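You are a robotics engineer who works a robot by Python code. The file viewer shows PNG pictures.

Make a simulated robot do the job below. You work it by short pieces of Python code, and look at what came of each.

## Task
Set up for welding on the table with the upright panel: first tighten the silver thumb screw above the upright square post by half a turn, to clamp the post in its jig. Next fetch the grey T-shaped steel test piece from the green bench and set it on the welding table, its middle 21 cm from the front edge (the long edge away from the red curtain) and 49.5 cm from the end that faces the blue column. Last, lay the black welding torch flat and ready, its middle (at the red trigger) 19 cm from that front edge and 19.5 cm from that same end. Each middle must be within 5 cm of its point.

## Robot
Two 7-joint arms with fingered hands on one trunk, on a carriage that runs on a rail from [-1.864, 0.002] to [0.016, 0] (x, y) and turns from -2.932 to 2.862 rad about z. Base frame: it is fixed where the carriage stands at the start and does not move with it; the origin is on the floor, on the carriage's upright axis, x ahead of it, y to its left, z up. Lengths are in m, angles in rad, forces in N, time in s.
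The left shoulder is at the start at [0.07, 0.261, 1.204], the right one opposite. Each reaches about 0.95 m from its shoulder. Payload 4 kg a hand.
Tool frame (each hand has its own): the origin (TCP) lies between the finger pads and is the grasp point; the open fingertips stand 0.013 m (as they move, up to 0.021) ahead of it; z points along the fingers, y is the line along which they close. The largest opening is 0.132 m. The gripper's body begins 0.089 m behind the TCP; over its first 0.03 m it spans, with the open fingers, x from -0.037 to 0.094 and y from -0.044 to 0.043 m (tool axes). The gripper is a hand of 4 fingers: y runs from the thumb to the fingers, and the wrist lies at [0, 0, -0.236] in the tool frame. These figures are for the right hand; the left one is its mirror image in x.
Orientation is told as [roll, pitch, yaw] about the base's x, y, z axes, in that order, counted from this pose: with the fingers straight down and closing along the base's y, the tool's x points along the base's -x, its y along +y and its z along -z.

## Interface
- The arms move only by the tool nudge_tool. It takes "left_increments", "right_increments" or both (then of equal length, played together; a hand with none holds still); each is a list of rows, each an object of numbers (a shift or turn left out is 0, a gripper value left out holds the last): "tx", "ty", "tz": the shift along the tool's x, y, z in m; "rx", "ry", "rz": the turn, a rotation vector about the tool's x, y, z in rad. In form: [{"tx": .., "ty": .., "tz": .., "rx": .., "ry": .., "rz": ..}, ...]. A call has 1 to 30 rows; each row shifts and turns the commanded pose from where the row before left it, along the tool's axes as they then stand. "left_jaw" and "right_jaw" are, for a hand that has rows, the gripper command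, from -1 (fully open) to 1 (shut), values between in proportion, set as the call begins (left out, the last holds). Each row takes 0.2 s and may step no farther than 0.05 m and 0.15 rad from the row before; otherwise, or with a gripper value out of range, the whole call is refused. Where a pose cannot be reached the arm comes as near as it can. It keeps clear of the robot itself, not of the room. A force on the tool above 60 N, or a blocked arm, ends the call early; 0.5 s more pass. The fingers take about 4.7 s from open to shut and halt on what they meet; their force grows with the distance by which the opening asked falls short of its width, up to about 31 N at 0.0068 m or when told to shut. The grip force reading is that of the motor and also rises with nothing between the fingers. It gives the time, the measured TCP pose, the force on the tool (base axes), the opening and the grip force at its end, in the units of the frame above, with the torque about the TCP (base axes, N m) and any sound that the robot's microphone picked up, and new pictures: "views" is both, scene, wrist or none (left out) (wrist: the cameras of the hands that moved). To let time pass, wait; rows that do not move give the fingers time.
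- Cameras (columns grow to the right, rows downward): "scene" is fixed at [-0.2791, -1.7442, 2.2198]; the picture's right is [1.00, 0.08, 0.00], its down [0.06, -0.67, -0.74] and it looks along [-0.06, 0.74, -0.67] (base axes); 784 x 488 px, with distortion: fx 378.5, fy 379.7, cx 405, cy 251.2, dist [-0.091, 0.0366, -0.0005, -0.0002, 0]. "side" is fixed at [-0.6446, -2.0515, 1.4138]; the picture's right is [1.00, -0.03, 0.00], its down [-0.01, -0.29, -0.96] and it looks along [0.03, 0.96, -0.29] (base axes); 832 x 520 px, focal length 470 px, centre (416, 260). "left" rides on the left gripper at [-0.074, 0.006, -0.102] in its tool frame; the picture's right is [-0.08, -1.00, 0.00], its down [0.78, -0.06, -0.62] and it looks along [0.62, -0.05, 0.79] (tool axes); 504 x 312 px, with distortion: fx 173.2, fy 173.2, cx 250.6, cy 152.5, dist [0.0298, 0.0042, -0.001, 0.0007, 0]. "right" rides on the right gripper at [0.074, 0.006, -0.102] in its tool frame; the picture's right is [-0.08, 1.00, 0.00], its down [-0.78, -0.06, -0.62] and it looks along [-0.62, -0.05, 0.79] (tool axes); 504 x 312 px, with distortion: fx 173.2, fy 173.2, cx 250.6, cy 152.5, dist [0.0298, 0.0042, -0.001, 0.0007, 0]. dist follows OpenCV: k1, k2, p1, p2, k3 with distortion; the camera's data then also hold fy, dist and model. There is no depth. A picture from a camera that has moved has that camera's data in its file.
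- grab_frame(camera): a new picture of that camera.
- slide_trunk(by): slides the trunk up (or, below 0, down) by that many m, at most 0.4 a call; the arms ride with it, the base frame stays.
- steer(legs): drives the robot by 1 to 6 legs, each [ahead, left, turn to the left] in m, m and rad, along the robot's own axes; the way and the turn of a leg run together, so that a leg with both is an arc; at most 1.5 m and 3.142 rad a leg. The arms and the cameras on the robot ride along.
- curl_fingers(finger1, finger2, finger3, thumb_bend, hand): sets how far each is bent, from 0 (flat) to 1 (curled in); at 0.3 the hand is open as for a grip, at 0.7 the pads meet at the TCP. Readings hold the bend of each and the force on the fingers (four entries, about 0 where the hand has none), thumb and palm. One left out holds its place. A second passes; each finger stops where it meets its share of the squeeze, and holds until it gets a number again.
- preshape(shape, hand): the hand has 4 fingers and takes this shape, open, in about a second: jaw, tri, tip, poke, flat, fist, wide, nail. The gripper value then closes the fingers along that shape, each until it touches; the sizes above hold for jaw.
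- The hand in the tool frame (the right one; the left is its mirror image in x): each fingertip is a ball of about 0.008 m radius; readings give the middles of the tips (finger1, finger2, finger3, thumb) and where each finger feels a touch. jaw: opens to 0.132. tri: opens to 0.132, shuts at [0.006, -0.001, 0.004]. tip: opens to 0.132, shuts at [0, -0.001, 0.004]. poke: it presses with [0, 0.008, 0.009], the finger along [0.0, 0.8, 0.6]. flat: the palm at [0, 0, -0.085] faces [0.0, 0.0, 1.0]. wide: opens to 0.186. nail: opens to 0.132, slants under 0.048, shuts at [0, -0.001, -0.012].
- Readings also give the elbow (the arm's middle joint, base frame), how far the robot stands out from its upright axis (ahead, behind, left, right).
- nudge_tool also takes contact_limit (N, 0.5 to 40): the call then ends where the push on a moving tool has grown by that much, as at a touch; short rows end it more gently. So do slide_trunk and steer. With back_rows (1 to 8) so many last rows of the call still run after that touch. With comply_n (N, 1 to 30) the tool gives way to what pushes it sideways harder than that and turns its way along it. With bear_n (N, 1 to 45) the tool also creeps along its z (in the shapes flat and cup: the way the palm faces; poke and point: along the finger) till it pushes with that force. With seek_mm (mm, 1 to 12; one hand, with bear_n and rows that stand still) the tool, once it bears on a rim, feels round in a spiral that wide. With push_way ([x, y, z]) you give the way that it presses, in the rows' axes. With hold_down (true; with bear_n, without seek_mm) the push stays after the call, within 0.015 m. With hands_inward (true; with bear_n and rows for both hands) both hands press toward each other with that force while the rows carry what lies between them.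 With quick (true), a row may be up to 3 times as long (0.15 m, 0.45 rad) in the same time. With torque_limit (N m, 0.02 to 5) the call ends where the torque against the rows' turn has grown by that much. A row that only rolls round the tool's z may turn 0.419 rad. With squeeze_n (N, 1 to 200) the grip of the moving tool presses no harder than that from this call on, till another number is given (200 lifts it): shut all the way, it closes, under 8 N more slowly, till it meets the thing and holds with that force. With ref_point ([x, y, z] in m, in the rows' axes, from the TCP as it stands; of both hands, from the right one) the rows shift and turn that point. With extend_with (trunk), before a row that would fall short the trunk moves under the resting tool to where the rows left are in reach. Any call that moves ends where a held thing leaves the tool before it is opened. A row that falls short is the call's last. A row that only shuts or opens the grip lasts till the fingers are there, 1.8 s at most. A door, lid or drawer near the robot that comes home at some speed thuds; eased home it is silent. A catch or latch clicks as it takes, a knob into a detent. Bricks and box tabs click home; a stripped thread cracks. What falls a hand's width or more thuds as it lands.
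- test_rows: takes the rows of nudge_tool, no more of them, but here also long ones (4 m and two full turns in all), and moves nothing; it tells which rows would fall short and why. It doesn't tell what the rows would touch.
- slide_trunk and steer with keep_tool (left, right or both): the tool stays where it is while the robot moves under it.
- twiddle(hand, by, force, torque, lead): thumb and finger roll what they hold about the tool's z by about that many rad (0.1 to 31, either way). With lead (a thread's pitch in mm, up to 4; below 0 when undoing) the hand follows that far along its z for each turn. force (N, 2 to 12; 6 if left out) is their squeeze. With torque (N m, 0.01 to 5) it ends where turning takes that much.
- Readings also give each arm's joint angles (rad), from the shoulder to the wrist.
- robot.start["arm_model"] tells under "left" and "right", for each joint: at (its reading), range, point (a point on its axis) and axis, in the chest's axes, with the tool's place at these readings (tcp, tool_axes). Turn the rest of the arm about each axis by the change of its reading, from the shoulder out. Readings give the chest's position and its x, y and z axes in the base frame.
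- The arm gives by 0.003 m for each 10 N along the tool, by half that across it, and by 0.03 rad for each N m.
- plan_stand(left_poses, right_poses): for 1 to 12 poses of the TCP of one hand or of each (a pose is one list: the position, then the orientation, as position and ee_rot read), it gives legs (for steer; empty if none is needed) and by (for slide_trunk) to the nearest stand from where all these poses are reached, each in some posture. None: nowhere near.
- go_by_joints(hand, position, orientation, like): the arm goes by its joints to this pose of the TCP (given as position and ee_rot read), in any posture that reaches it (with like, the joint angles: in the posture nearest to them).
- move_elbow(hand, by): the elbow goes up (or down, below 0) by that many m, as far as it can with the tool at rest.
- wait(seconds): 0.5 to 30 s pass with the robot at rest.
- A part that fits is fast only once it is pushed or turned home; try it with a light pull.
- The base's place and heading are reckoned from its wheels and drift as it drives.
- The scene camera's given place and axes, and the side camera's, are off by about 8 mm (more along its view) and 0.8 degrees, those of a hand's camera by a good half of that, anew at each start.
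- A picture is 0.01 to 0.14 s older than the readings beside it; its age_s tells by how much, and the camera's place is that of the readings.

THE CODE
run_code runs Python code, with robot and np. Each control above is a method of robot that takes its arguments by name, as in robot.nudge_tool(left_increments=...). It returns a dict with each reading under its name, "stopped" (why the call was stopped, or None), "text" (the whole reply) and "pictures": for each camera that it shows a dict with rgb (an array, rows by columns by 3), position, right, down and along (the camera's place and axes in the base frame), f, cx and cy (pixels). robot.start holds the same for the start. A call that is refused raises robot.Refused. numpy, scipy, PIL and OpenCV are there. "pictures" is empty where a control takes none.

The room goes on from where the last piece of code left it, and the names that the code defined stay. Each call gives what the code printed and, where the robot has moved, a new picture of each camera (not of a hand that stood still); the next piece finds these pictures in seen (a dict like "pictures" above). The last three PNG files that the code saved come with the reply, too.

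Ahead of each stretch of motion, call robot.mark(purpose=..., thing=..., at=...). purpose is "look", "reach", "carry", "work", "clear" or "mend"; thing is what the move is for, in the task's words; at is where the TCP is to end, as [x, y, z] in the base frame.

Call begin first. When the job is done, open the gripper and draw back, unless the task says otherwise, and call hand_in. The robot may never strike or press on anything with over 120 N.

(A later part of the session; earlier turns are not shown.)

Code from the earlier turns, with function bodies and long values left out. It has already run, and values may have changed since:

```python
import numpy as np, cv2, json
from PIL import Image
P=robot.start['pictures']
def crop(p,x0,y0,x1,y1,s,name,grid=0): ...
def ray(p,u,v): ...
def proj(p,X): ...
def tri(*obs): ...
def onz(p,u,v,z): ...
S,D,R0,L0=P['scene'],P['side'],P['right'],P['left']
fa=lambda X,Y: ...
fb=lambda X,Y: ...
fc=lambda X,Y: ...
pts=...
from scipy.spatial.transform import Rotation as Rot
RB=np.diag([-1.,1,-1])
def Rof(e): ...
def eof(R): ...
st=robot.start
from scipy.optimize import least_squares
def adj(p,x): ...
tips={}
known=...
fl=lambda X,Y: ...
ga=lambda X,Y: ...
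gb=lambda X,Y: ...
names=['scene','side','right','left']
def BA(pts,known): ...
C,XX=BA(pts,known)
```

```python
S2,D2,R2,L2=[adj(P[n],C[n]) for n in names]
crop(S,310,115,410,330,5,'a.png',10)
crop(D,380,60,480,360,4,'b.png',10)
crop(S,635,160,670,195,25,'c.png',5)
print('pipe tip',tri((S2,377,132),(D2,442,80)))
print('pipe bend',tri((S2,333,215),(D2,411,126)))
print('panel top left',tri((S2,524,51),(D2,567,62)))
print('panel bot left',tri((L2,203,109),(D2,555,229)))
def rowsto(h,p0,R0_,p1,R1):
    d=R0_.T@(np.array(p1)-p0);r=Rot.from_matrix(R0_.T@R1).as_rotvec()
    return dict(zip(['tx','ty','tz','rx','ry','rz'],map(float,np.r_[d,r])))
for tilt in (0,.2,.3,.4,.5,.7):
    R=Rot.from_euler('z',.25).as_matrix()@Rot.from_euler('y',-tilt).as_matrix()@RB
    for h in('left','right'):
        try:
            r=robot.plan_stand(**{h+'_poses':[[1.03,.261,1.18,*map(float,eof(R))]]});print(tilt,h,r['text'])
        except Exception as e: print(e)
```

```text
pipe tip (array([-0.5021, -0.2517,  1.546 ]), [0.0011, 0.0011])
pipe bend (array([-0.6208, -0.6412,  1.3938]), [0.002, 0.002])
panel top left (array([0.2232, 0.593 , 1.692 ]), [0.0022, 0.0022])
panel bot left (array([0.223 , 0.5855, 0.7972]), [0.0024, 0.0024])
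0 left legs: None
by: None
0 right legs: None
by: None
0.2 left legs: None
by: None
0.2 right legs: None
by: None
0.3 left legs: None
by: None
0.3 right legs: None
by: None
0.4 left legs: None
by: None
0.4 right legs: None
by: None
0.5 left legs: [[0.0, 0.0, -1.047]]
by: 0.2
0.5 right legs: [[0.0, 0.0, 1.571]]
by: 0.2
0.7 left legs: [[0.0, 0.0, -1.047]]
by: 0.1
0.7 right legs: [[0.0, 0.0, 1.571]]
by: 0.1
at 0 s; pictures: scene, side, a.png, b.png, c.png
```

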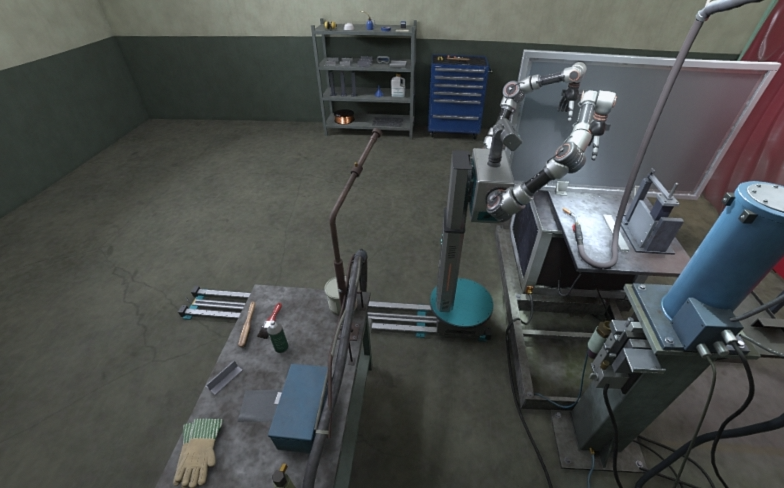

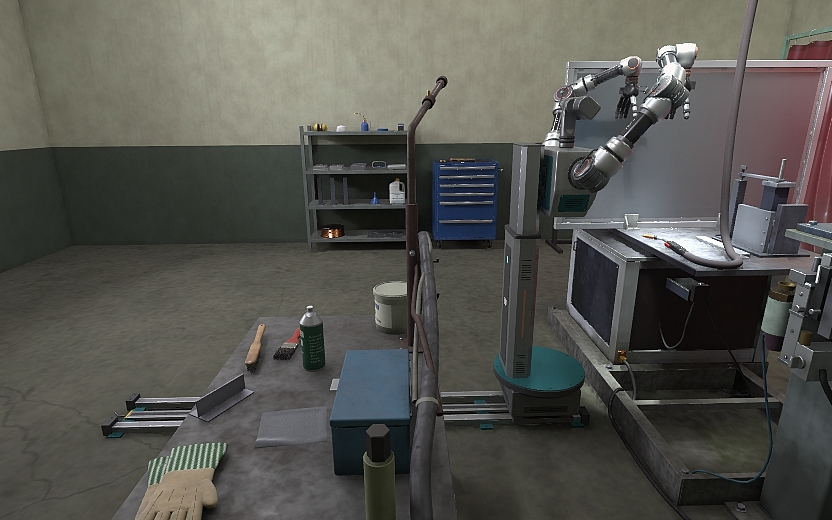

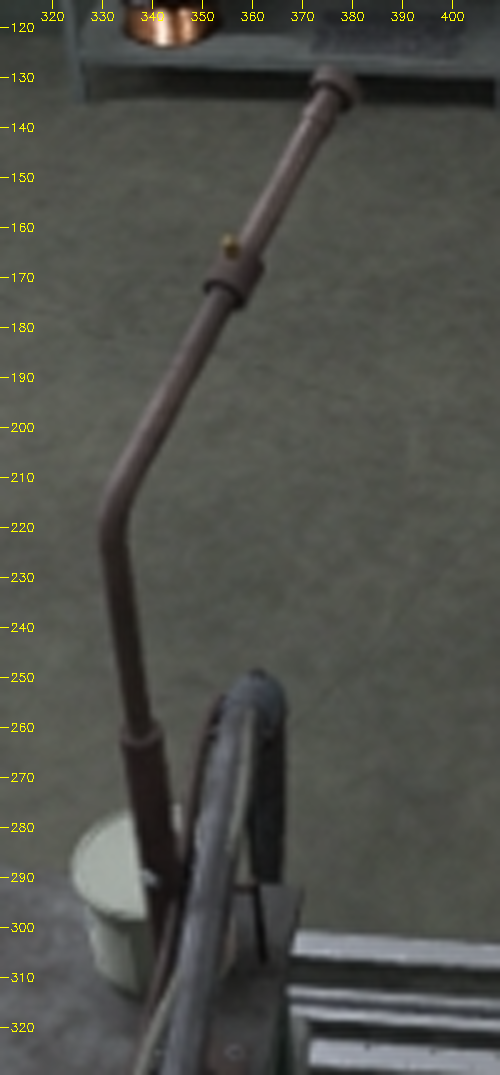

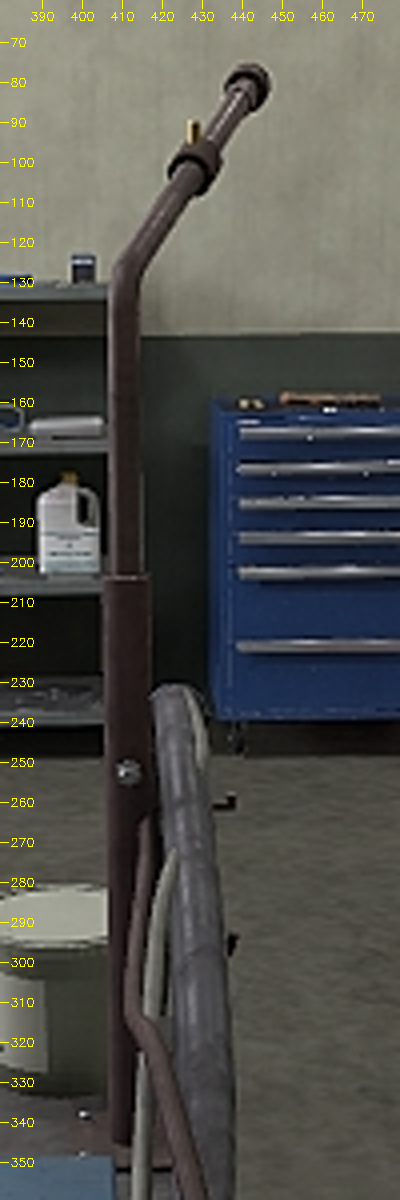

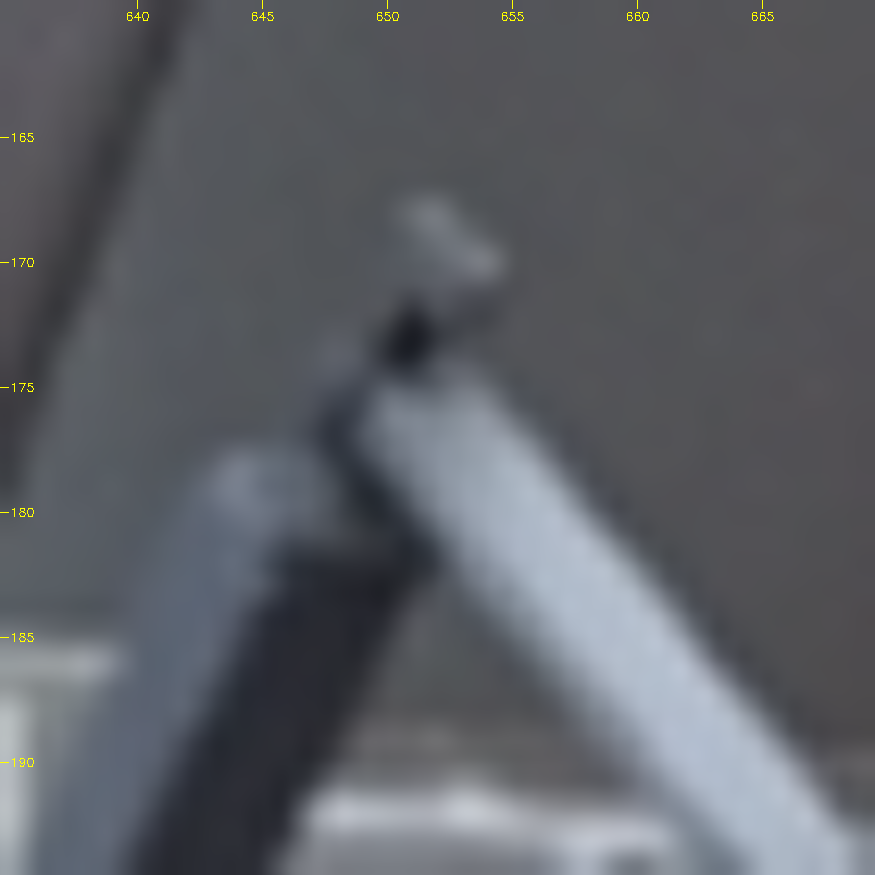

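```python
# hose centre lines
hs=[(580,244),(580.7,251),(585,258),(593,263),(602,265.3),(609,264),(613.5,259),(614,250),(614.7,238),(617.5,222),(622,206),(628,189),(635,168),(644.5,140),(655,113),(670,82),(685,50),(699,20)]
hd=[(686,254.5),(695,260),(708,263.5),(720,264.7),(733,264),(740,261),(735,256.5),(729,249),(725,235),(724,215),(724.5,195),(727,165),(731.5,130),(736,90),(743,45),(751,0)]
hr=[(253.5,86),(240,85),(228,89),(220,97),(218.5,108),(223,119),(235,126),(252,130),(268,136),(278,146),(288,166),(298,192),(308,218),(316,238)]
def dense(h,n=40):
    h=np.array(h,float);return np.concatenate([np.linspace(a,b,n) for a,b in zip(h[:-1],h[1:])])
HD,HR=dense(hd),dense(hr);hose=[]
for u,v in hs:
    o,d=ray(S2,u,v);ts=np.linspace(1.8,2.7,900);X=o+ts[:,None]*d
    e1=np.linalg.norm(proj(D2,X)[:,None]-HD[None],axis=2).min(1)
    e2=np.linalg.norm(proj(R2,X)[:,None]-HR[None],axis=2).min(1)
    i=np.argmin(e1**2+(e2**2 if v>150 else 0));hose.append(X[i]);print((u,v),X[i].round(3),e1[i].round(1),e2[i].round(1))
hose=np.array(hose)
for n,(u,v) in dict(h0=(269,88),h1=(306,91.5),trig=(299.5,84.5),hs0=(285,85),hs1=(285,94),neck=(330,90),noz=(354,75.5),st0=(256,137),st1=(257,146.5),st2=(328,133)).items(): print(n,onz(R2,u,v,.817 if n[0]!='s' else .805))
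print(onz(S2,603,214.5,.805),onz(S2,611,214.5,.805),onz(S2,621,249.5,.805),onz(S2,628.5,249.5,.805))
AM=robot.start['arm_model']
def fk(h,q,full=False):
    m=AM[h];R=np.eye(3);t=np.zeros(3);ps=[];ax=[]
    for i in range(7):
        a=np.array(m['axis'][i]);a=a/np.linalg.norm(a);p=np.array(m['point'][i])
        ps.append(R@p+t);ax.append(R@a)
        Ri=Rot.from_rotvec(a*(q[i]-m['at'][i])).as_matrix()
        t=t+R@(p-Ri@p);R=R@Ri
    pt=R@np.array(m['tcp'])+t;Rt=R@np.array(m['tool_axes']).T
    return (pt,Rt,np.array(ps),np.array(ax)) if full else (pt,Rt)
for q4 in(.035,.1,.2,.3,.4,.5,.6,.8,1.0,1.5,2,2.5):
    q=list(AM['left']['at']);q[3]=q4;ps=fk('left',q,True)[2];print(q4,np.linalg.norm(ps[5]-ps[1]).round(4))
```

```text
(580, 244) [ 0.624 -0.04   0.832] 3.2 1.7
(580.7, 251) [ 0.621 -0.084  0.817] 0.2 0.7
(585, 258) [ 0.629 -0.143  0.817] 0.5 0.6
(593, 263) [ 0.662 -0.184  0.82 ] 1.1 0.6
(602, 265.3) [ 0.708 -0.199  0.82 ] 0.3 0.2
(609, 264) [ 0.749 -0.189  0.823] 0.6 0.3
(613.5, 259) [ 0.789 -0.146  0.824] 0.0 0.0
(614, 250) [ 0.816 -0.07   0.827] 0.1 0.1
(614.7, 238) [ 0.831 -0.002  0.861] 0.1 0.2
(617.5, 222) [0.83  0.04  0.946] 0.2 0.1
(622, 206) [0.823 0.054 1.047] 0.3 0.2
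(628, 189) [0.82  0.065 1.151] 0.5 0.3
(635, 168) [0.813 0.074 1.275] 0.5 0.0
(644.5, 140) [0.769 0.025 1.454] 0.0 67.7
(655, 113) [0.77  0.035 1.584] 0.1 287.8
(670, 82) [0.84  0.141 1.696] 0.1 1563.8
(685, 50) [0.868 0.183 1.827] 0.1 883728.0
(699, 20) [0.951 0.319 1.926] 2.0 9337499550412.1
h0 [0.6363 0.0169 0.817 ]
h1 [0.6622 0.1657 0.817 ]
trig [0.6325 0.1368 0.817 ]
hs0 [0.6297 0.0801 0.817 ]
hs1 [0.6654 0.0818 0.817 ]
neck [0.6643 0.2601 0.817 ]
noz [0.6172 0.3381 0.817 ]
st0 [ 0.8721 -0.0483  0.805 ]
st1 [ 0.9303 -0.0465  0.805 ]
st2 [0.876  0.2985 0.805 ]
[0.8811 0.3108 0.805 ] [0.9363 0.3163 0.805 ] [ 0.878  -0.0359  0.805 ] [ 0.9245 -0.0319  0.805 ]
0.035 0.7077
0.1 0.7103
0.2 0.7129
0.3 0.7137
0.4 0.7128
0.5 0.7101
0.6 0.7056
0.8 0.6914
1.0 0.6703
1.5 0.5893
2 0.4723
2.5 0.3273
at 0 s; pictures: none, as the robot has not moved
```

```python
Rz=lambda a:Rot.from_euler('z',a).as_matrix()
def tilted(yaw,tilt,az):
    ax=np.array([np.sin(az),-np.cos(az),0])
    return Rot.from_rotvec(ax*tilt).as_matrix()@Rz(yaw)@RB
def ik(h,p,R,chest,q0,it=60,cen=0.02):
    cp,hd=chest;Rc=Rz(hd);pl=Rc.T@(np.array(p)-cp);Rl=Rc.T@R
    rg=np.array(AM[h]['range']);q=np.array(q0,float);mid=rg.mean(1);hw=(rg[:,1]-rg[:,0])/2
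    for k in range(it):
        pt,Rt,ps,ax=fk(h,q,True)
        e=np.r_[pl-pt,.3*Rot.from_matrix(Rl@Rt.T).as_rotvec()]
        J=np.vstack([np.cross(ax,pt-ps).T,.3*ax.T])
        Ji=J.T@np.linalg.inv(J@J.T+1e-4*np.eye(6))
        dq=Ji@e+(np.eye(7)-Ji@J)@(-cen*((q-mid)/hw)**5)*(k<it-10)
        n=np.abs(dq).max()
        if n>.2:dq*=.2/n
        q=np.clip(q+dq,rg[:,0],rg[:,1])
    pt,Rt,ps,ax=fk(h,q,True)
    return q,np.linalg.norm(e),ps@Rc.T+cp
def follow(h,seq,q,n=6):
    for (p0,Ra,c0),(p1,Rb,c1) in zip(seq[:-1],seq[1:]):
        em=0
        for s in np.linspace(0,1,n+1)[1:]:
            R=Rot.from_rotvec(s*Rot.from_matrix(Rb@Ra.T).as_rotvec()).as_matrix()@Ra
            q,e,ps=ik(h,np.array(p0)*(1-s)+s*np.array(p1),R,(c0[0]*(1-s)+s*c1[0],c0[1]*(1-s)+s*c1[1]),q,30);em=max(em,e)
        print(np.round(p1,3),q.round(2),'err',round(em,4),'elbow',ps[3].round(2),'wrist',ps[5].round(2))
    return q
c0=(np.array([0,0,1.204]),0);c1=(np.array([0,0,1.39]),0);c2=(np.array([.016,0,1.39]),-1.05)
pL=np.array(st['left_position']);scr=np.array([1.03,.261,1.178])
for y0 in(np.pi/2,-np.pi/2):
    print(y0)
    seq=[(pL,RB,c0),(pL,RB,c1),(pL,RB,c2),([.85,.27,1.33],tilted(y0*.8,.3,.25),c2)]+[(scr,tilted(y0-a,.38,.25),c2) for a in np.linspace(0,3.5,5)]
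    follow('left',seq,np.array(AM['left']['at']))
```

```text
1.5707963267948966
[0.48  0.391 1.424] [-0.3   2.28  0.7   1.89  2.3  -1.6   2.26] err 0.0 elbow [0.17 0.53 1.63] wrist [0.48 0.39 1.66]
[0.48  0.391 1.424] [ 1.48  2.57 -0.65  2.11  2.27 -2.01  2.17] err 0.2006 elbow [0.32 0.44 1.44] wrist [0.55 0.31 1.66]
[0.85 0.27 1.33] [ 0.12  2.54 -1.11  1.61  2.58 -0.79  3.  ] err 0.1172 elbow [0.47 0.2  1.68] wrist [0.78 0.25 1.56]
[1.03  0.261 1.178] [-0.72  2.02 -0.63  0.71  2.86 -0.83  3.  ] err 0.0349 elbow [0.63 0.14 1.48] wrist [0.95 0.24 1.4 ]
[1.03  0.261 1.178] [-0.29  1.9  -0.56  0.87  2.23 -0.86  2.5 ] err 0.0014 elbow [0.62 0.2  1.48] wrist [0.95 0.24 1.4 ]
[1.03  0.261 1.178] [ 0.01  1.81 -0.59  0.92  1.92 -0.96  1.73] err 0.0 elbow [0.61 0.23 1.46] wrist [0.95 0.24 1.4 ]
[1.03  0.261 1.178] [ 0.19  1.77 -0.65  0.93  1.78 -1.02  0.88] err 0.0 elbow [0.6  0.24 1.45] wrist [0.95 0.24 1.4 ]
[1.03  0.261 1.178] [ 0.3   1.74 -0.69  0.93  1.72 -1.05  0.01] err 0.0 elbow [0.6  0.24 1.44] wrist [0.95 0.24 1.4 ]
-1.5707963267948966
[0.48  0.391 1.424] [-0.3   2.28  0.7   1.89  2.3  -1.6   2.26] err 0.0 elbow [0.17 0.53 1.63] wrist [0.48 0.39 1.66]
[0.48  0.391 1.424] [ 1.48  2.57 -0.65  2.11  2.27 -2.01  2.17] err 0.2006 elbow [0.32 0.44 1.44] wrist [0.55 0.31 1.66]
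[0.85 0.27 1.33] [ 1.22  2.16 -1.05  1.71  1.56 -1.59  0.96] err 0.1185 elbow [0.47 0.38 1.47] wrist [0.78 0.25 1.56]
[1.03  0.261 1.178] [ 1.11  1.66 -1.22  0.93  1.45 -1.19  0.37] err 0.0 elbow [0.6  0.26 1.4 ] wrist [0.95 0.24 1.4 ]
[1.03  0.261 1.178] [ 1.07  1.67 -1.19  0.93  1.46 -1.19 -0.5 ] err 0.0 elbow [0.6  0.25 1.4 ] wrist [0.95 0.24 1.4 ]
[1.03  0.261 1.178] [ 1.04  1.67 -1.17  0.93  1.47 -1.18 -1.38] err 0.0 elbow [0.6  0.25 1.4 ] wrist [0.95 0.24 1.4 ]
[1.03  0.261 1.178] [ 1.01  1.67 -1.14  0.93  1.47 -1.18 -2.25] err 0.0 elbow [0.6  0.25 1.41] wrist [0.95 0.24 1.4 ]
[1.03  0.261 1.178] [ 0.94  1.67 -1.09  0.94  1.49 -1.17 -3.  ] err 0.0365 elbow [0.6  0.25 1.41] wrist [0.95 0.24 1.4 ]
at 0 s; pictures: none, as the robot has not moved
```

```python
def show(r,hands=('left','right')):
    global last
    last=r
    print('t',r['time'],'stopped',r['stopped'],'base',r['robot x, y, heading'],'chest',r['chest position'])
    for h in hands:
        print(h,{k[len(h)+1:]:np.round(v,4).tolist() if not isinstance(v,str) else v for k,v in r.items() if k.startswith(h+'_') and k[len(h)+1:] in('position','ee_rot','force','wrist_torque','finger_gap','grasp_force','joint angles','elbow','finger forces')})
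robot.mark(purpose='reach',thing='silver thumb screw',at=[1.03,.261,1.178])
r=robot.steer(legs=[[0.0145,0.008,-1.0]]);show(r);print(r['text'][:300])
if not r['stopped']:
    r=robot.slide_trunk(by=0.17,keep_tool='both');show(r);print(r['text'])
```

```text
t 3.0 stopped None base [0.0122, -0.0004, -0.984] chest [0.0134, 0.0008, 1.205]
left {'position': [0.605, -0.1833, 1.4237], 'ee_rot': [0.001, -0.003, -0.984], 'force': [0.4, 0.1, -1.4], 'wrist_torque': [0.01, 0.01, -0.02], 'finger_gap': 0.1319, 'grasp_force': 0.0, 'finger forces': [0.2, 0.0, 0.0, 0.0, 0.0, 0.0], 'joint angles': [-0.272, 2.56, 0.771, 1.299, 2.478, -1.967, 2.037], 'elbow': [0.4859, 0.0976, 1.5065]}
right {'position': [0.2442, -0.426, 1.4189], 'ee_rot': [0.0, -0.002, -0.984], 'force': [0.6, -0.4, -0.1], 'wrist_torque': [-0.02, 0.03, 0.04], 'finger_gap': 0.1322, 'grasp_force': 0.2, 'finger forces': [0.1, 0.0, 0.0, 0.0, 0.0, 0.0], 'joint angles': [2.459, 0.157, -1.532, 1.18, 2.377, -2.011, -0.339], 'elbow': [-0.0582, -0.4139, 1.4963]}
time: 3.0
left_position: [0.605, -0.1833, 1.4237]
left_ee_rot: [0.001, -0.003, -0.984]
left_force: [0.4, 0.1, -1.4]
left_wrist_torque: [0.01, 0.01, -0.02]
left_finger_gap: 0.1319
left_grasp_force: 0.0
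left_shape: jaw
left_bend: [0.3, 0.3, 0.3, 0.3]
left_finger forces: [0.2, 0.0, 0.0, 0.0, 0.0, 0.0]

t 6.1 stopped None base [0.0122, -0.0004, -0.984] chest [0.0127, 0.0003, 1.3738]
left {'position': [0.6031, -0.1851, 1.4231], 'ee_rot': [0.001, -0.003, -0.984], 'force': [0.0, -0.8, -0.6], 'wrist_torque': [0.01, 0.02, 0.01], 'finger_gap': 0.1319, 'grasp_force': 0.1, 'finger forces': [0.0, 0.0, 0.0, 0.1, 0.1, 0.0], 'joint angles': [-0.255, 2.339, 0.635, 1.847, 2.353, -1.588, 2.208], 'elbow': [0.5304, 0.1503, 1.633]}
right {'position': [0.2436, -0.4271, 1.4193], 'ee_rot': [0.0, -0.001, -0.984], 'force': [0.2, 0.7, -0.2], 'wrist_torque': [0.01, -0.03, -0.03], 'finger_gap': 0.1322, 'grasp_force': 0.0, 'finger forces': [0.0, 0.0, 0.1, 0.0, 0.0, 0.0], 'joint angles': [2.311, 0.333, -1.648, 1.74, 2.286, -1.625, -0.171], 'elbow': [-0.0937, -0.4782, 1.6168]}
time: 6.1
left_position: [0.6031, -0.1851, 1.4231]
left_ee_rot: [0.001, -0.003, -0.984]
left_force: [0.0, -0.8, -0.6]
left_wrist_torque: [0.01, 0.02, 0.01]
left_finger_gap: 0.1319
left_grasp_force: 0.1
left_shape: jaw
left_bend: [0.3, 0.3, 0.3, 0.3]
left_finger forces: [0.0, 0.0, 0.0, 0.1, 0.1, 0.0]
left_fingertips: [[-0.0223, 0.0742, 0.0045], [0.0001, 0.0742, 0.0048], [0.0225, 0.0739, 0.0045], [-0.001, -0.076, 0.0036]]
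left_joint angles: [-0.255, 2.339, 0.635, 1.847, 2.353, -1.588, 2.208]
left_elbow: [0.5304, 0.1503, 1.633]
right_position: [0.2436, -0.4271, 1.4193]
right_ee_rot: [0.0, -0.001, -0.984]
right_force: [0.2, 0.7, -0.2]
right_wrist_torque: [0.01, -0.03, -0.03]
right_finger_gap: 0.1322
right_grasp_force: 0.0
right_shape: jaw
right_bend: [0.3, 0.3, 0.3, 0.3]
right_finger forces: [0.0, 0.0, 0.1, 0.0, 0.0, 0.0]
right_fingertips: [[0.0222, 0.0739, 0.0056], [-0.0005, 0.0743, 0.0048], [-0.0232, 0.0741, 0.0045], [-0.0005, -0.0748, 0.0041]]
right_joint angles: [2.311, 0.333, -1.648, 1.74, 2.286, -1.625, -0.171]
right_elbow: [-0.0937, -0.4782, 1.6168]
trunk travel left (down, up): [-0.852, 0.088]
robot x, y, heading: [0.0122, -0.0004, -0.984]
stands out: [0.581, 1.259, 0.601, 1.804]
chest position: [0.0127, 0.0003, 1.3738]
chest axes: [[0.5538, -0.8327, 0.0001], [0.8327, 0.5538, 0.0], [0.0, 0.0001, 1.0]]
at 6 s; pictures: scene, right, left, side
```

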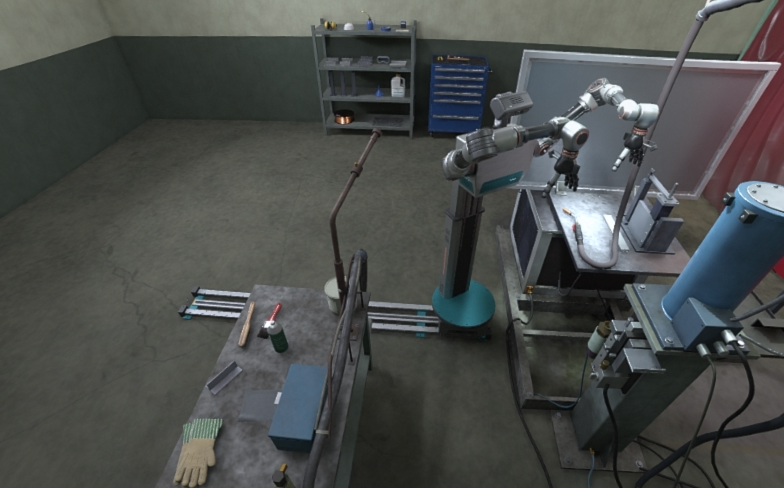

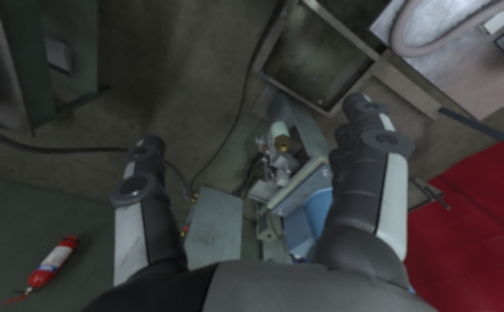

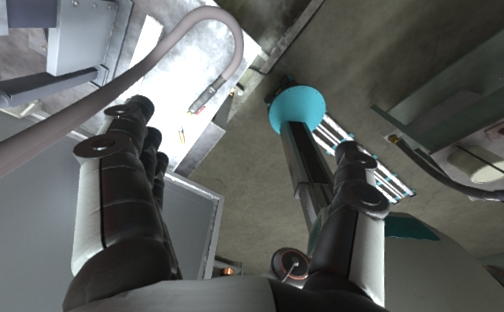

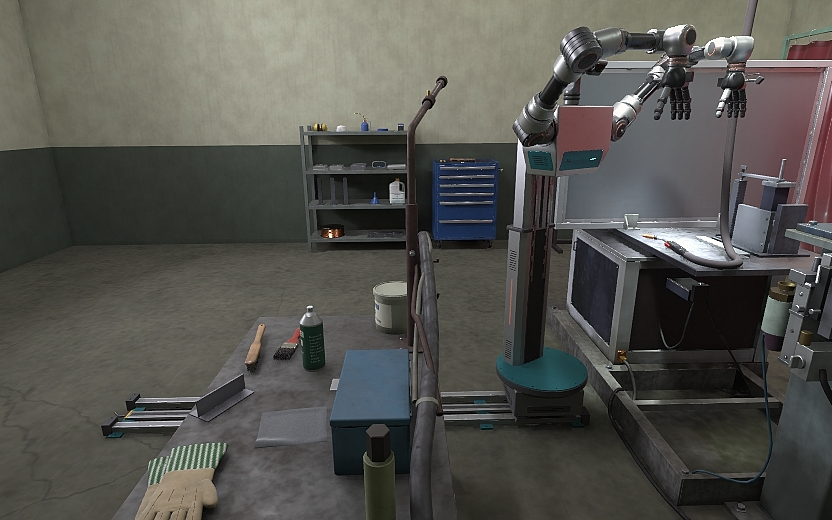

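```python
from scipy.interpolate import CubicSpline, PchipInterpolator
from scipy.spatial.transform import RotationSpline
pic1=dict(seen)
def pose(h,r=None):
    r=r or last
    return np.array(r[h+'_position'],float),Rof(r[h+'_ee_rot'])
def path(h,wps,step=.04,rstep=.12,n=None,start=None):
    p0,Ra=start or pose(h)
    ps=np.array([p0]+[w[0] for w in wps],float);Rs=[Ra]+[w[1] for w in wps]
    seg=[max(np.linalg.norm(ps[i+1]-ps[i])/step,np.linalg.norm(Rot.from_matrix(Rs[i].T@Rs[i+1]).as_rotvec())/rstep,1e-3) for i in range(len(wps))]
    t=np.r_[0,np.cumsum(seg)]
    cs=CubicSpline(t,ps,bc_type='natural');rs=RotationSpline(t,Rot.from_matrix(np.array(Rs)))
    if n is None: n=int(np.ceil(t[-1]))+2
    w=np.ones(n)
    if n>=5: w[[0,-1]]=.35;w[[1,-2]]=.75
    s=np.r_[0,np.cumsum(w)]/w.sum()*t[-1];s[-1]=t[-1]
    PP=cs(s);RR=rs(s).as_matrix()
    rows=[rowsto(h,PP[i],RR[i],PP[i+1],RR[i+1]) for i in range(n)]
    return rows,PP,RR
rows,PP,RR=path('left',[([.605,.06,1.39],tilted(-1.1,.05,.25)),([.68,.245,1.35],tilted(-1.27,.17,.25)),([.83,.30,1.305],tilted(-1.43,.3,.25)),([.975,.272,1.255],tilted(-1.57,.4,.25))])
print(len(rows),np.linalg.norm(PP[:,:2]-[.812,.075],axis=1).min())
t=robot.test_rows(left_increments=rows);print(t['text'])
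```

```text
22 0.20148036336331862
every row is in reach
left fingertips at the last pose, as now bent (base frame): [[1.046, 0.251, 1.277], [1.046, 0.274, 1.279], [1.045, 0.297, 1.282], [0.906, 0.276, 1.224]]
at 6 s; pictures: scene, side
```

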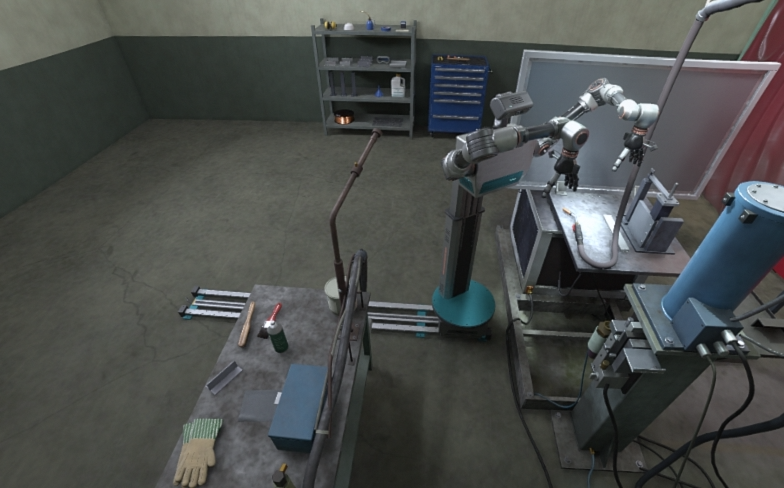

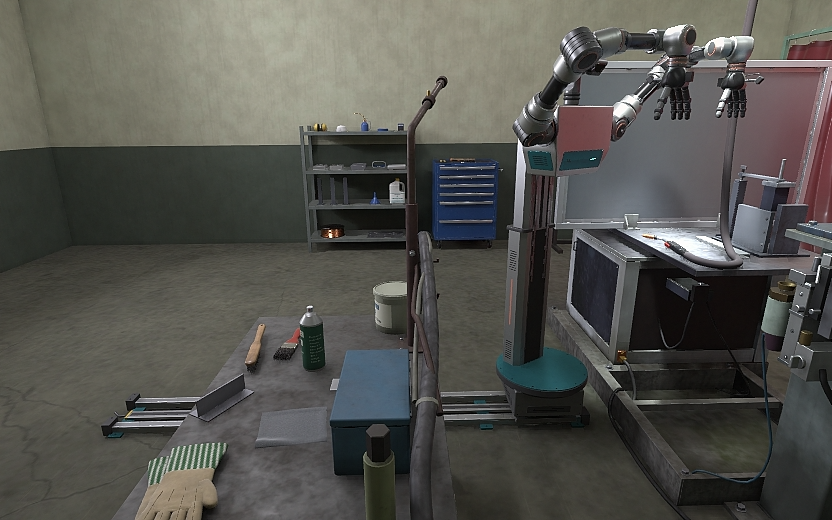

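```python
robot.mark(purpose='reach',thing='silver thumb screw',at=[1.03,.261,1.178])
r=robot.preshape(shape='tip',hand='left')
r=robot.nudge_tool(left_increments=rows,left_jaw=0.15,views='both');show(r,['left'])
print(r['left_fingertips'])
pic2=dict(r['pictures']);r2=r
crop(pic2['left'],130,0,380,200,5,'a.png',10)
pic2['side']=robot.grab_frame(camera='side')['pictures']['side']
crop(pic2['side'],680,100,800,200,9,'b.png',10)
crop(pic2['scene'],600,110,700,210,9,'c.png',10)
print(proj(pic2['left'],scr))
```

```text
t 11.9 stopped None base [0.0122, -0.0004, -0.984] chest [0.0137, 0.0008, 1.3749]
left {'position': [0.9743, 0.2735, 1.257], 'ee_rot': [0.384, 0.097, -1.548], 'force': [-0.4, 0.1, -0.6], 'wrist_torque': [0.0, 0.01, -0.03], 'finger_gap': 0.0559, 'grasp_force': 0.1, 'finger forces': [0.1, 0.0, 0.0, 0.0, 0.0, 0.0], 'joint angles': [1.016, 1.798, -0.962, 1.272, 1.391, -1.379, 0.517], 'elbow': [0.5513, 0.3232, 1.421]}
[[-0.0231, 0.1029, -0.0138], [0.0, 0.0359, 0.0044], [0.0227, 0.1034, -0.0134], [-0.0004, -0.038, 0.0034]]
[[230.80915726  77.20402516]]
at 12 s; pictures: scene, left, side, a.png, b.png, c.png
```

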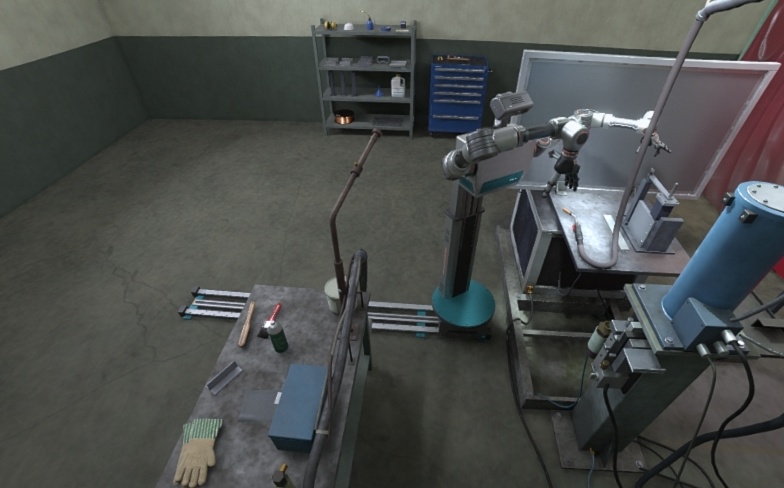

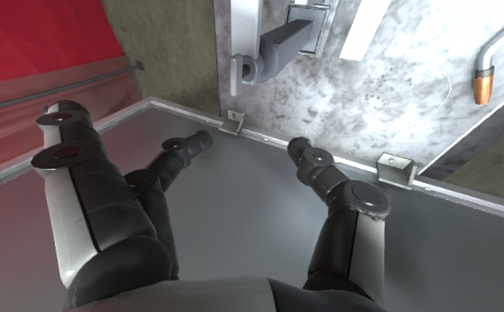

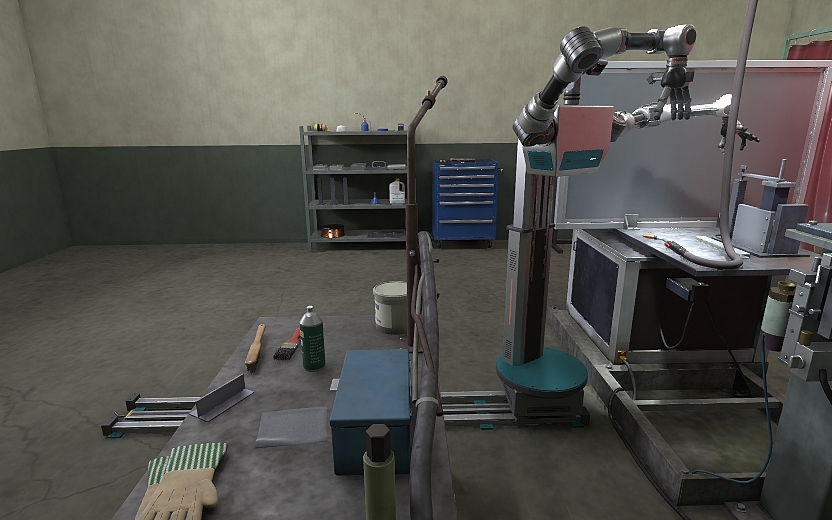

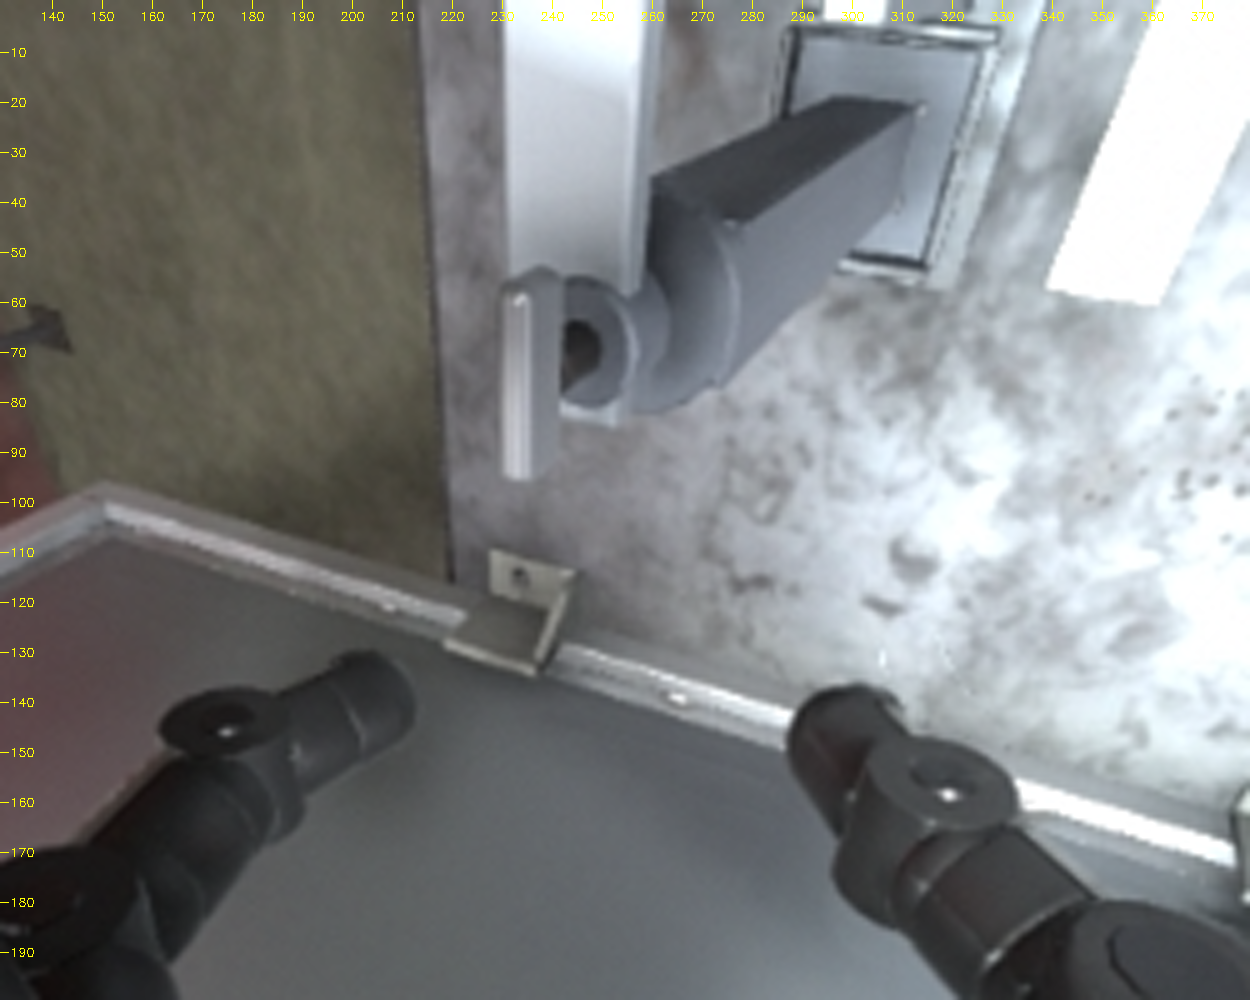

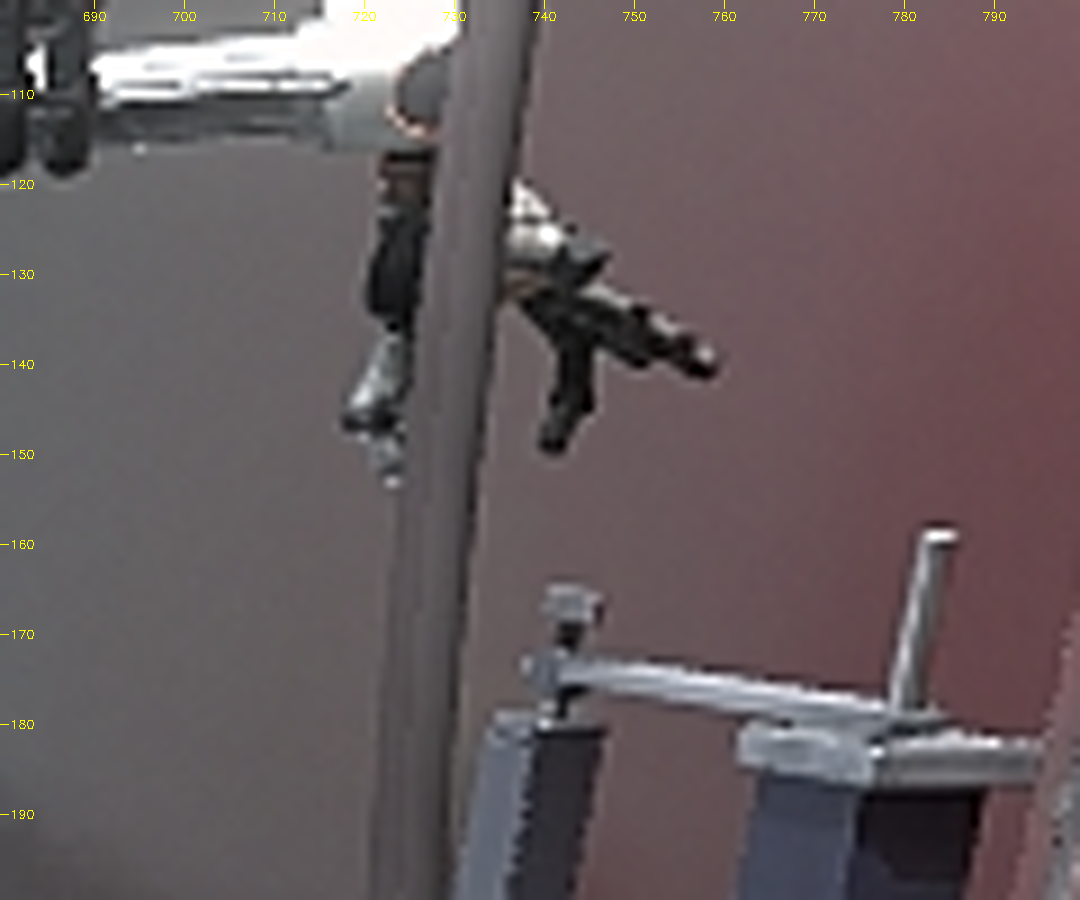

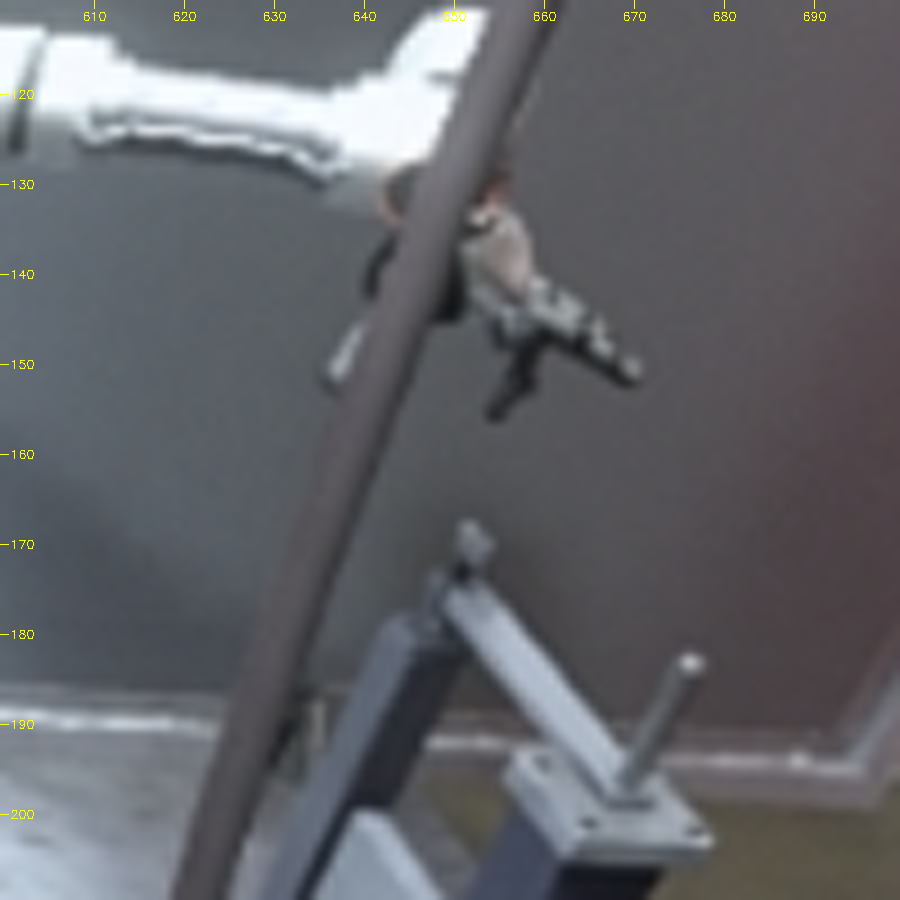

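```python
p,R=pose('left');T=np.array(r2['left_fingertips'])@R.T+p
La=adj(pic2['left'],C['left']);Lr=pic2['left']
print('tips side',proj(D2,T).round(1),'scene',proj(S2,T).round(1));print('left raw',proj(Lr,T).round(1),'adj',proj(La,T).round(1))
for L in(Lr,La):
    a=tri((L,233.0,58.0),(D2,745.6,165.6));b=tri((L,233,95.5),(D2,740.6,164.6));print(a,b)
    for z in(1.185,):
        a=onz(L,232.8,58,z);b=onz(L,233,95.5,z);print(a,b,(a+b)/2,np.degrees(np.arctan2(*(b-a)[[1,0]])),onz(L,229.8,76,z),onz(L,236,76,z))
    print('boss',onz(L,245,68,1.148),'post',onz(L,276.5,44,1.113),onz(L,273.5,77,1.113),onz(L,259.5,35,1.113))
    print('strip',onz(L,338.8,57.5,.803),onz(L,361,60.5,.803),'nozzle',onz(L,481,104,.815))
def circ(p,X,rad,x0,y0,s,im):
    uv=proj(p,X)[0];d=np.dot(X-p['position'],p['along'])
    cv2.circle(im,(int((uv[0]-x0+.5)*s),int((uv[1]-y0+.5)*s)),int(rad/d*p['f']*s),(255,0,0),1)
crop(Lr,220,25,290,105,12,'a.png',5)
crop(Lr,180,120,330,170,8,'b.png',5)
im=np.array(Image.open('b.png'))
for i in(1,3): circ(La,T[i],.008,180,120,8,im)
Image.fromarray(im).save('b.png')
```

```text
tips side [[757.5 139.3]
 [740.8 147.5]
 [750.9 138. ]
 [725.9 153.2]] scene [[669.5 150.5]
 [654.7 154.1]
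 [666.1 146.1]
 [641.  157.5]]
left raw [[ 59.  114. ]
 [200.9 140. ]
 [ 99.7 174.5]
 [301.  146.9]] adj [[ 66.4 118.6]
 [203.  143.6]
 [103.6 176.9]
 [301.  151. ]]
(array([1.0259, 0.241 , 1.1815]), [0.0006, 0.0006]) (array([1.0259, 0.2774, 1.183 ]), [0.0009, 0.0009])
[1.0239 0.2403 1.185 ] [1.0241 0.2768 1.185 ] [1.024   0.25855 1.185  ] 89.68605366520711 [1.0275 0.2571 1.185 ] [1.0205 0.2557 1.185 ]
boss [1.027  0.2597 1.148 ] post [1.0029 0.2388 1.113 ] [1.0005 0.2757 1.113 ] [1.0249 0.2328 1.113 ]
strip [0.917  0.3117 0.803 ] [0.8657 0.311  0.803 ] nozzle [0.6091 0.3597 0.815 ]
(array([1.0258, 0.2379, 1.1822]), [0.0012, 0.0012]) (array([1.0258, 0.2743, 1.1834]), [0.0009, 0.0009])
[1.0257 0.2365 1.185 ] [1.0257 0.273  1.185 ] [1.0257  0.25475 1.185  ] 90.0 [1.0292 0.2533 1.185 ] [1.0222 0.2519 1.185 ]
boss [1.0288 0.2556 1.148 ] post [1.0048 0.2343 1.113 ] [1.0023 0.2712 1.113 ] [1.027  0.2284 1.113 ]
strip [0.9201 0.3047 0.803 ] [0.8689 0.3039 0.803 ] nozzle [0.6134 0.3516 0.815 ]
at 12 s; pictures: a.png, b.png
```

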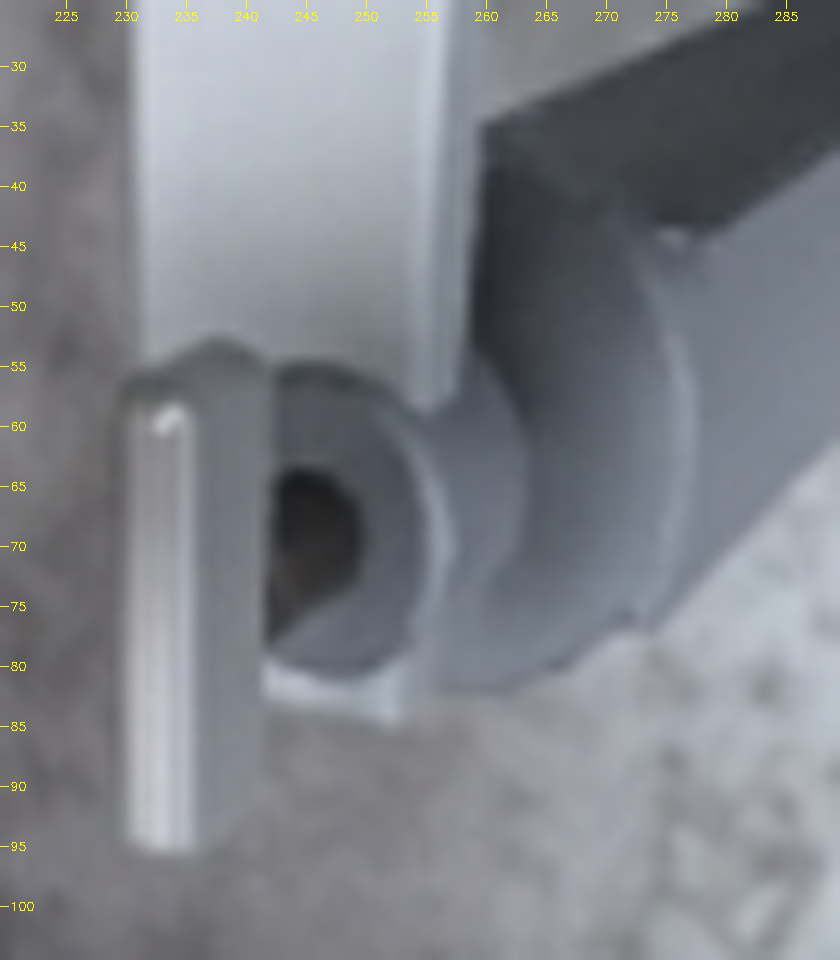

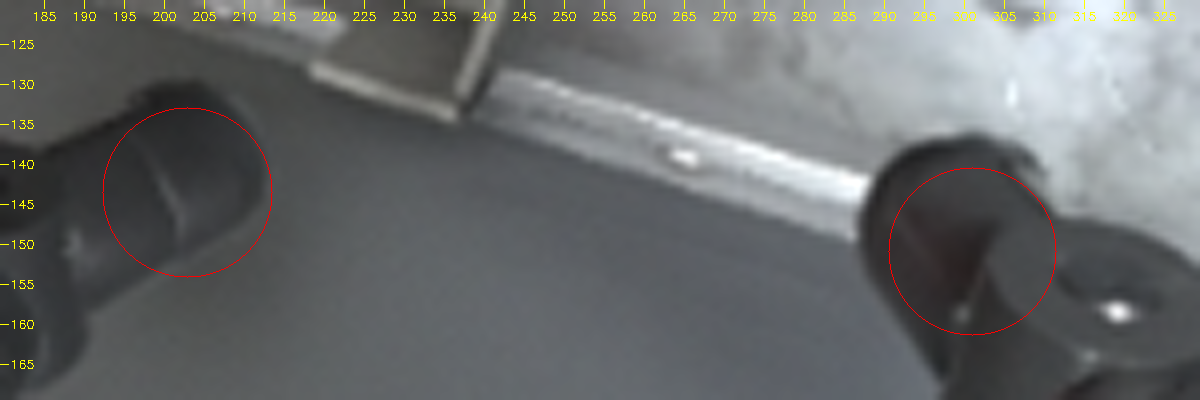

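```python
scr=np.array([1.024,.258,1.176]);tipo=np.array([0,-.001,.004]);az=np.arctan2(.171,.754)
for tl in(.28,.31,.34,.37):
    p,R=pose('left');rows=[]
    for a in np.linspace(0,3.5,15):
        R1=tilted(-np.pi/2-a,tl,az);p1=scr-R1@tipo
        rows.append(rowsto('left',p,R,p1,R1));p,R=p1,R1
    print(tl,robot.test_rows(left_increments=rows)['text'])
```

```text
0.28 left hand would fall short: row 15 (row 15: joint 7 at its end (1 is at the shoulder); short by 0.001 m and 0.244 rad; another posture of the arm reaches the last pose; with extend_with the robot looks for a place from which the rows are in reach)
left fingertips at the last pose, as now bent (base frame): [[0.935, 0.316, 1.171], [0.992, 0.272, 1.166], [0.919, 0.274, 1.164], [1.059, 0.246, 1.184]]
0.31 left hand would fall short: row 15 (row 15: joint 7 at its end (1 is at the shoulder); short by 0.0 m and 0.209 rad; another posture of the arm reaches the last pose; with extend_with the robot looks for a place from which the rows are in reach)
left fingertips at the last pose, as now bent (base frame): [[0.935, 0.316, 1.169], [0.993, 0.272, 1.165], [0.92, 0.274, 1.161], [1.059, 0.245, 1.185]]
0.34 left hand would fall short: row 15 (row 15: joint 7 at its end (1 is at the shoulder); short by 0.0 m and 0.157 rad; another posture of the arm reaches the last pose; with extend_with the robot looks for a place from which the rows are in reach)
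left fingertips at the last pose, as now bent (base frame): [[0.935, 0.317, 1.166], [0.993, 0.272, 1.164], [0.92, 0.274, 1.158], [1.058, 0.245, 1.186]]
0.37 left hand would fall short: row 15 (row 15: joint 7 at its end (1 is at the shoulder); short by 0.0 m and 0.105 rad; another posture of the arm reaches the last pose; with extend_with the robot looks for a place from which the rows are in reach)
left fingertips at the last pose, as now bent (base frame): [[0.935, 0.317, 1.164], [0.993, 0.272, 1.163], [0.921, 0.274, 1.155], [1.058, 0.245, 1.187]]
at 12 s; pictures: scene, side
```

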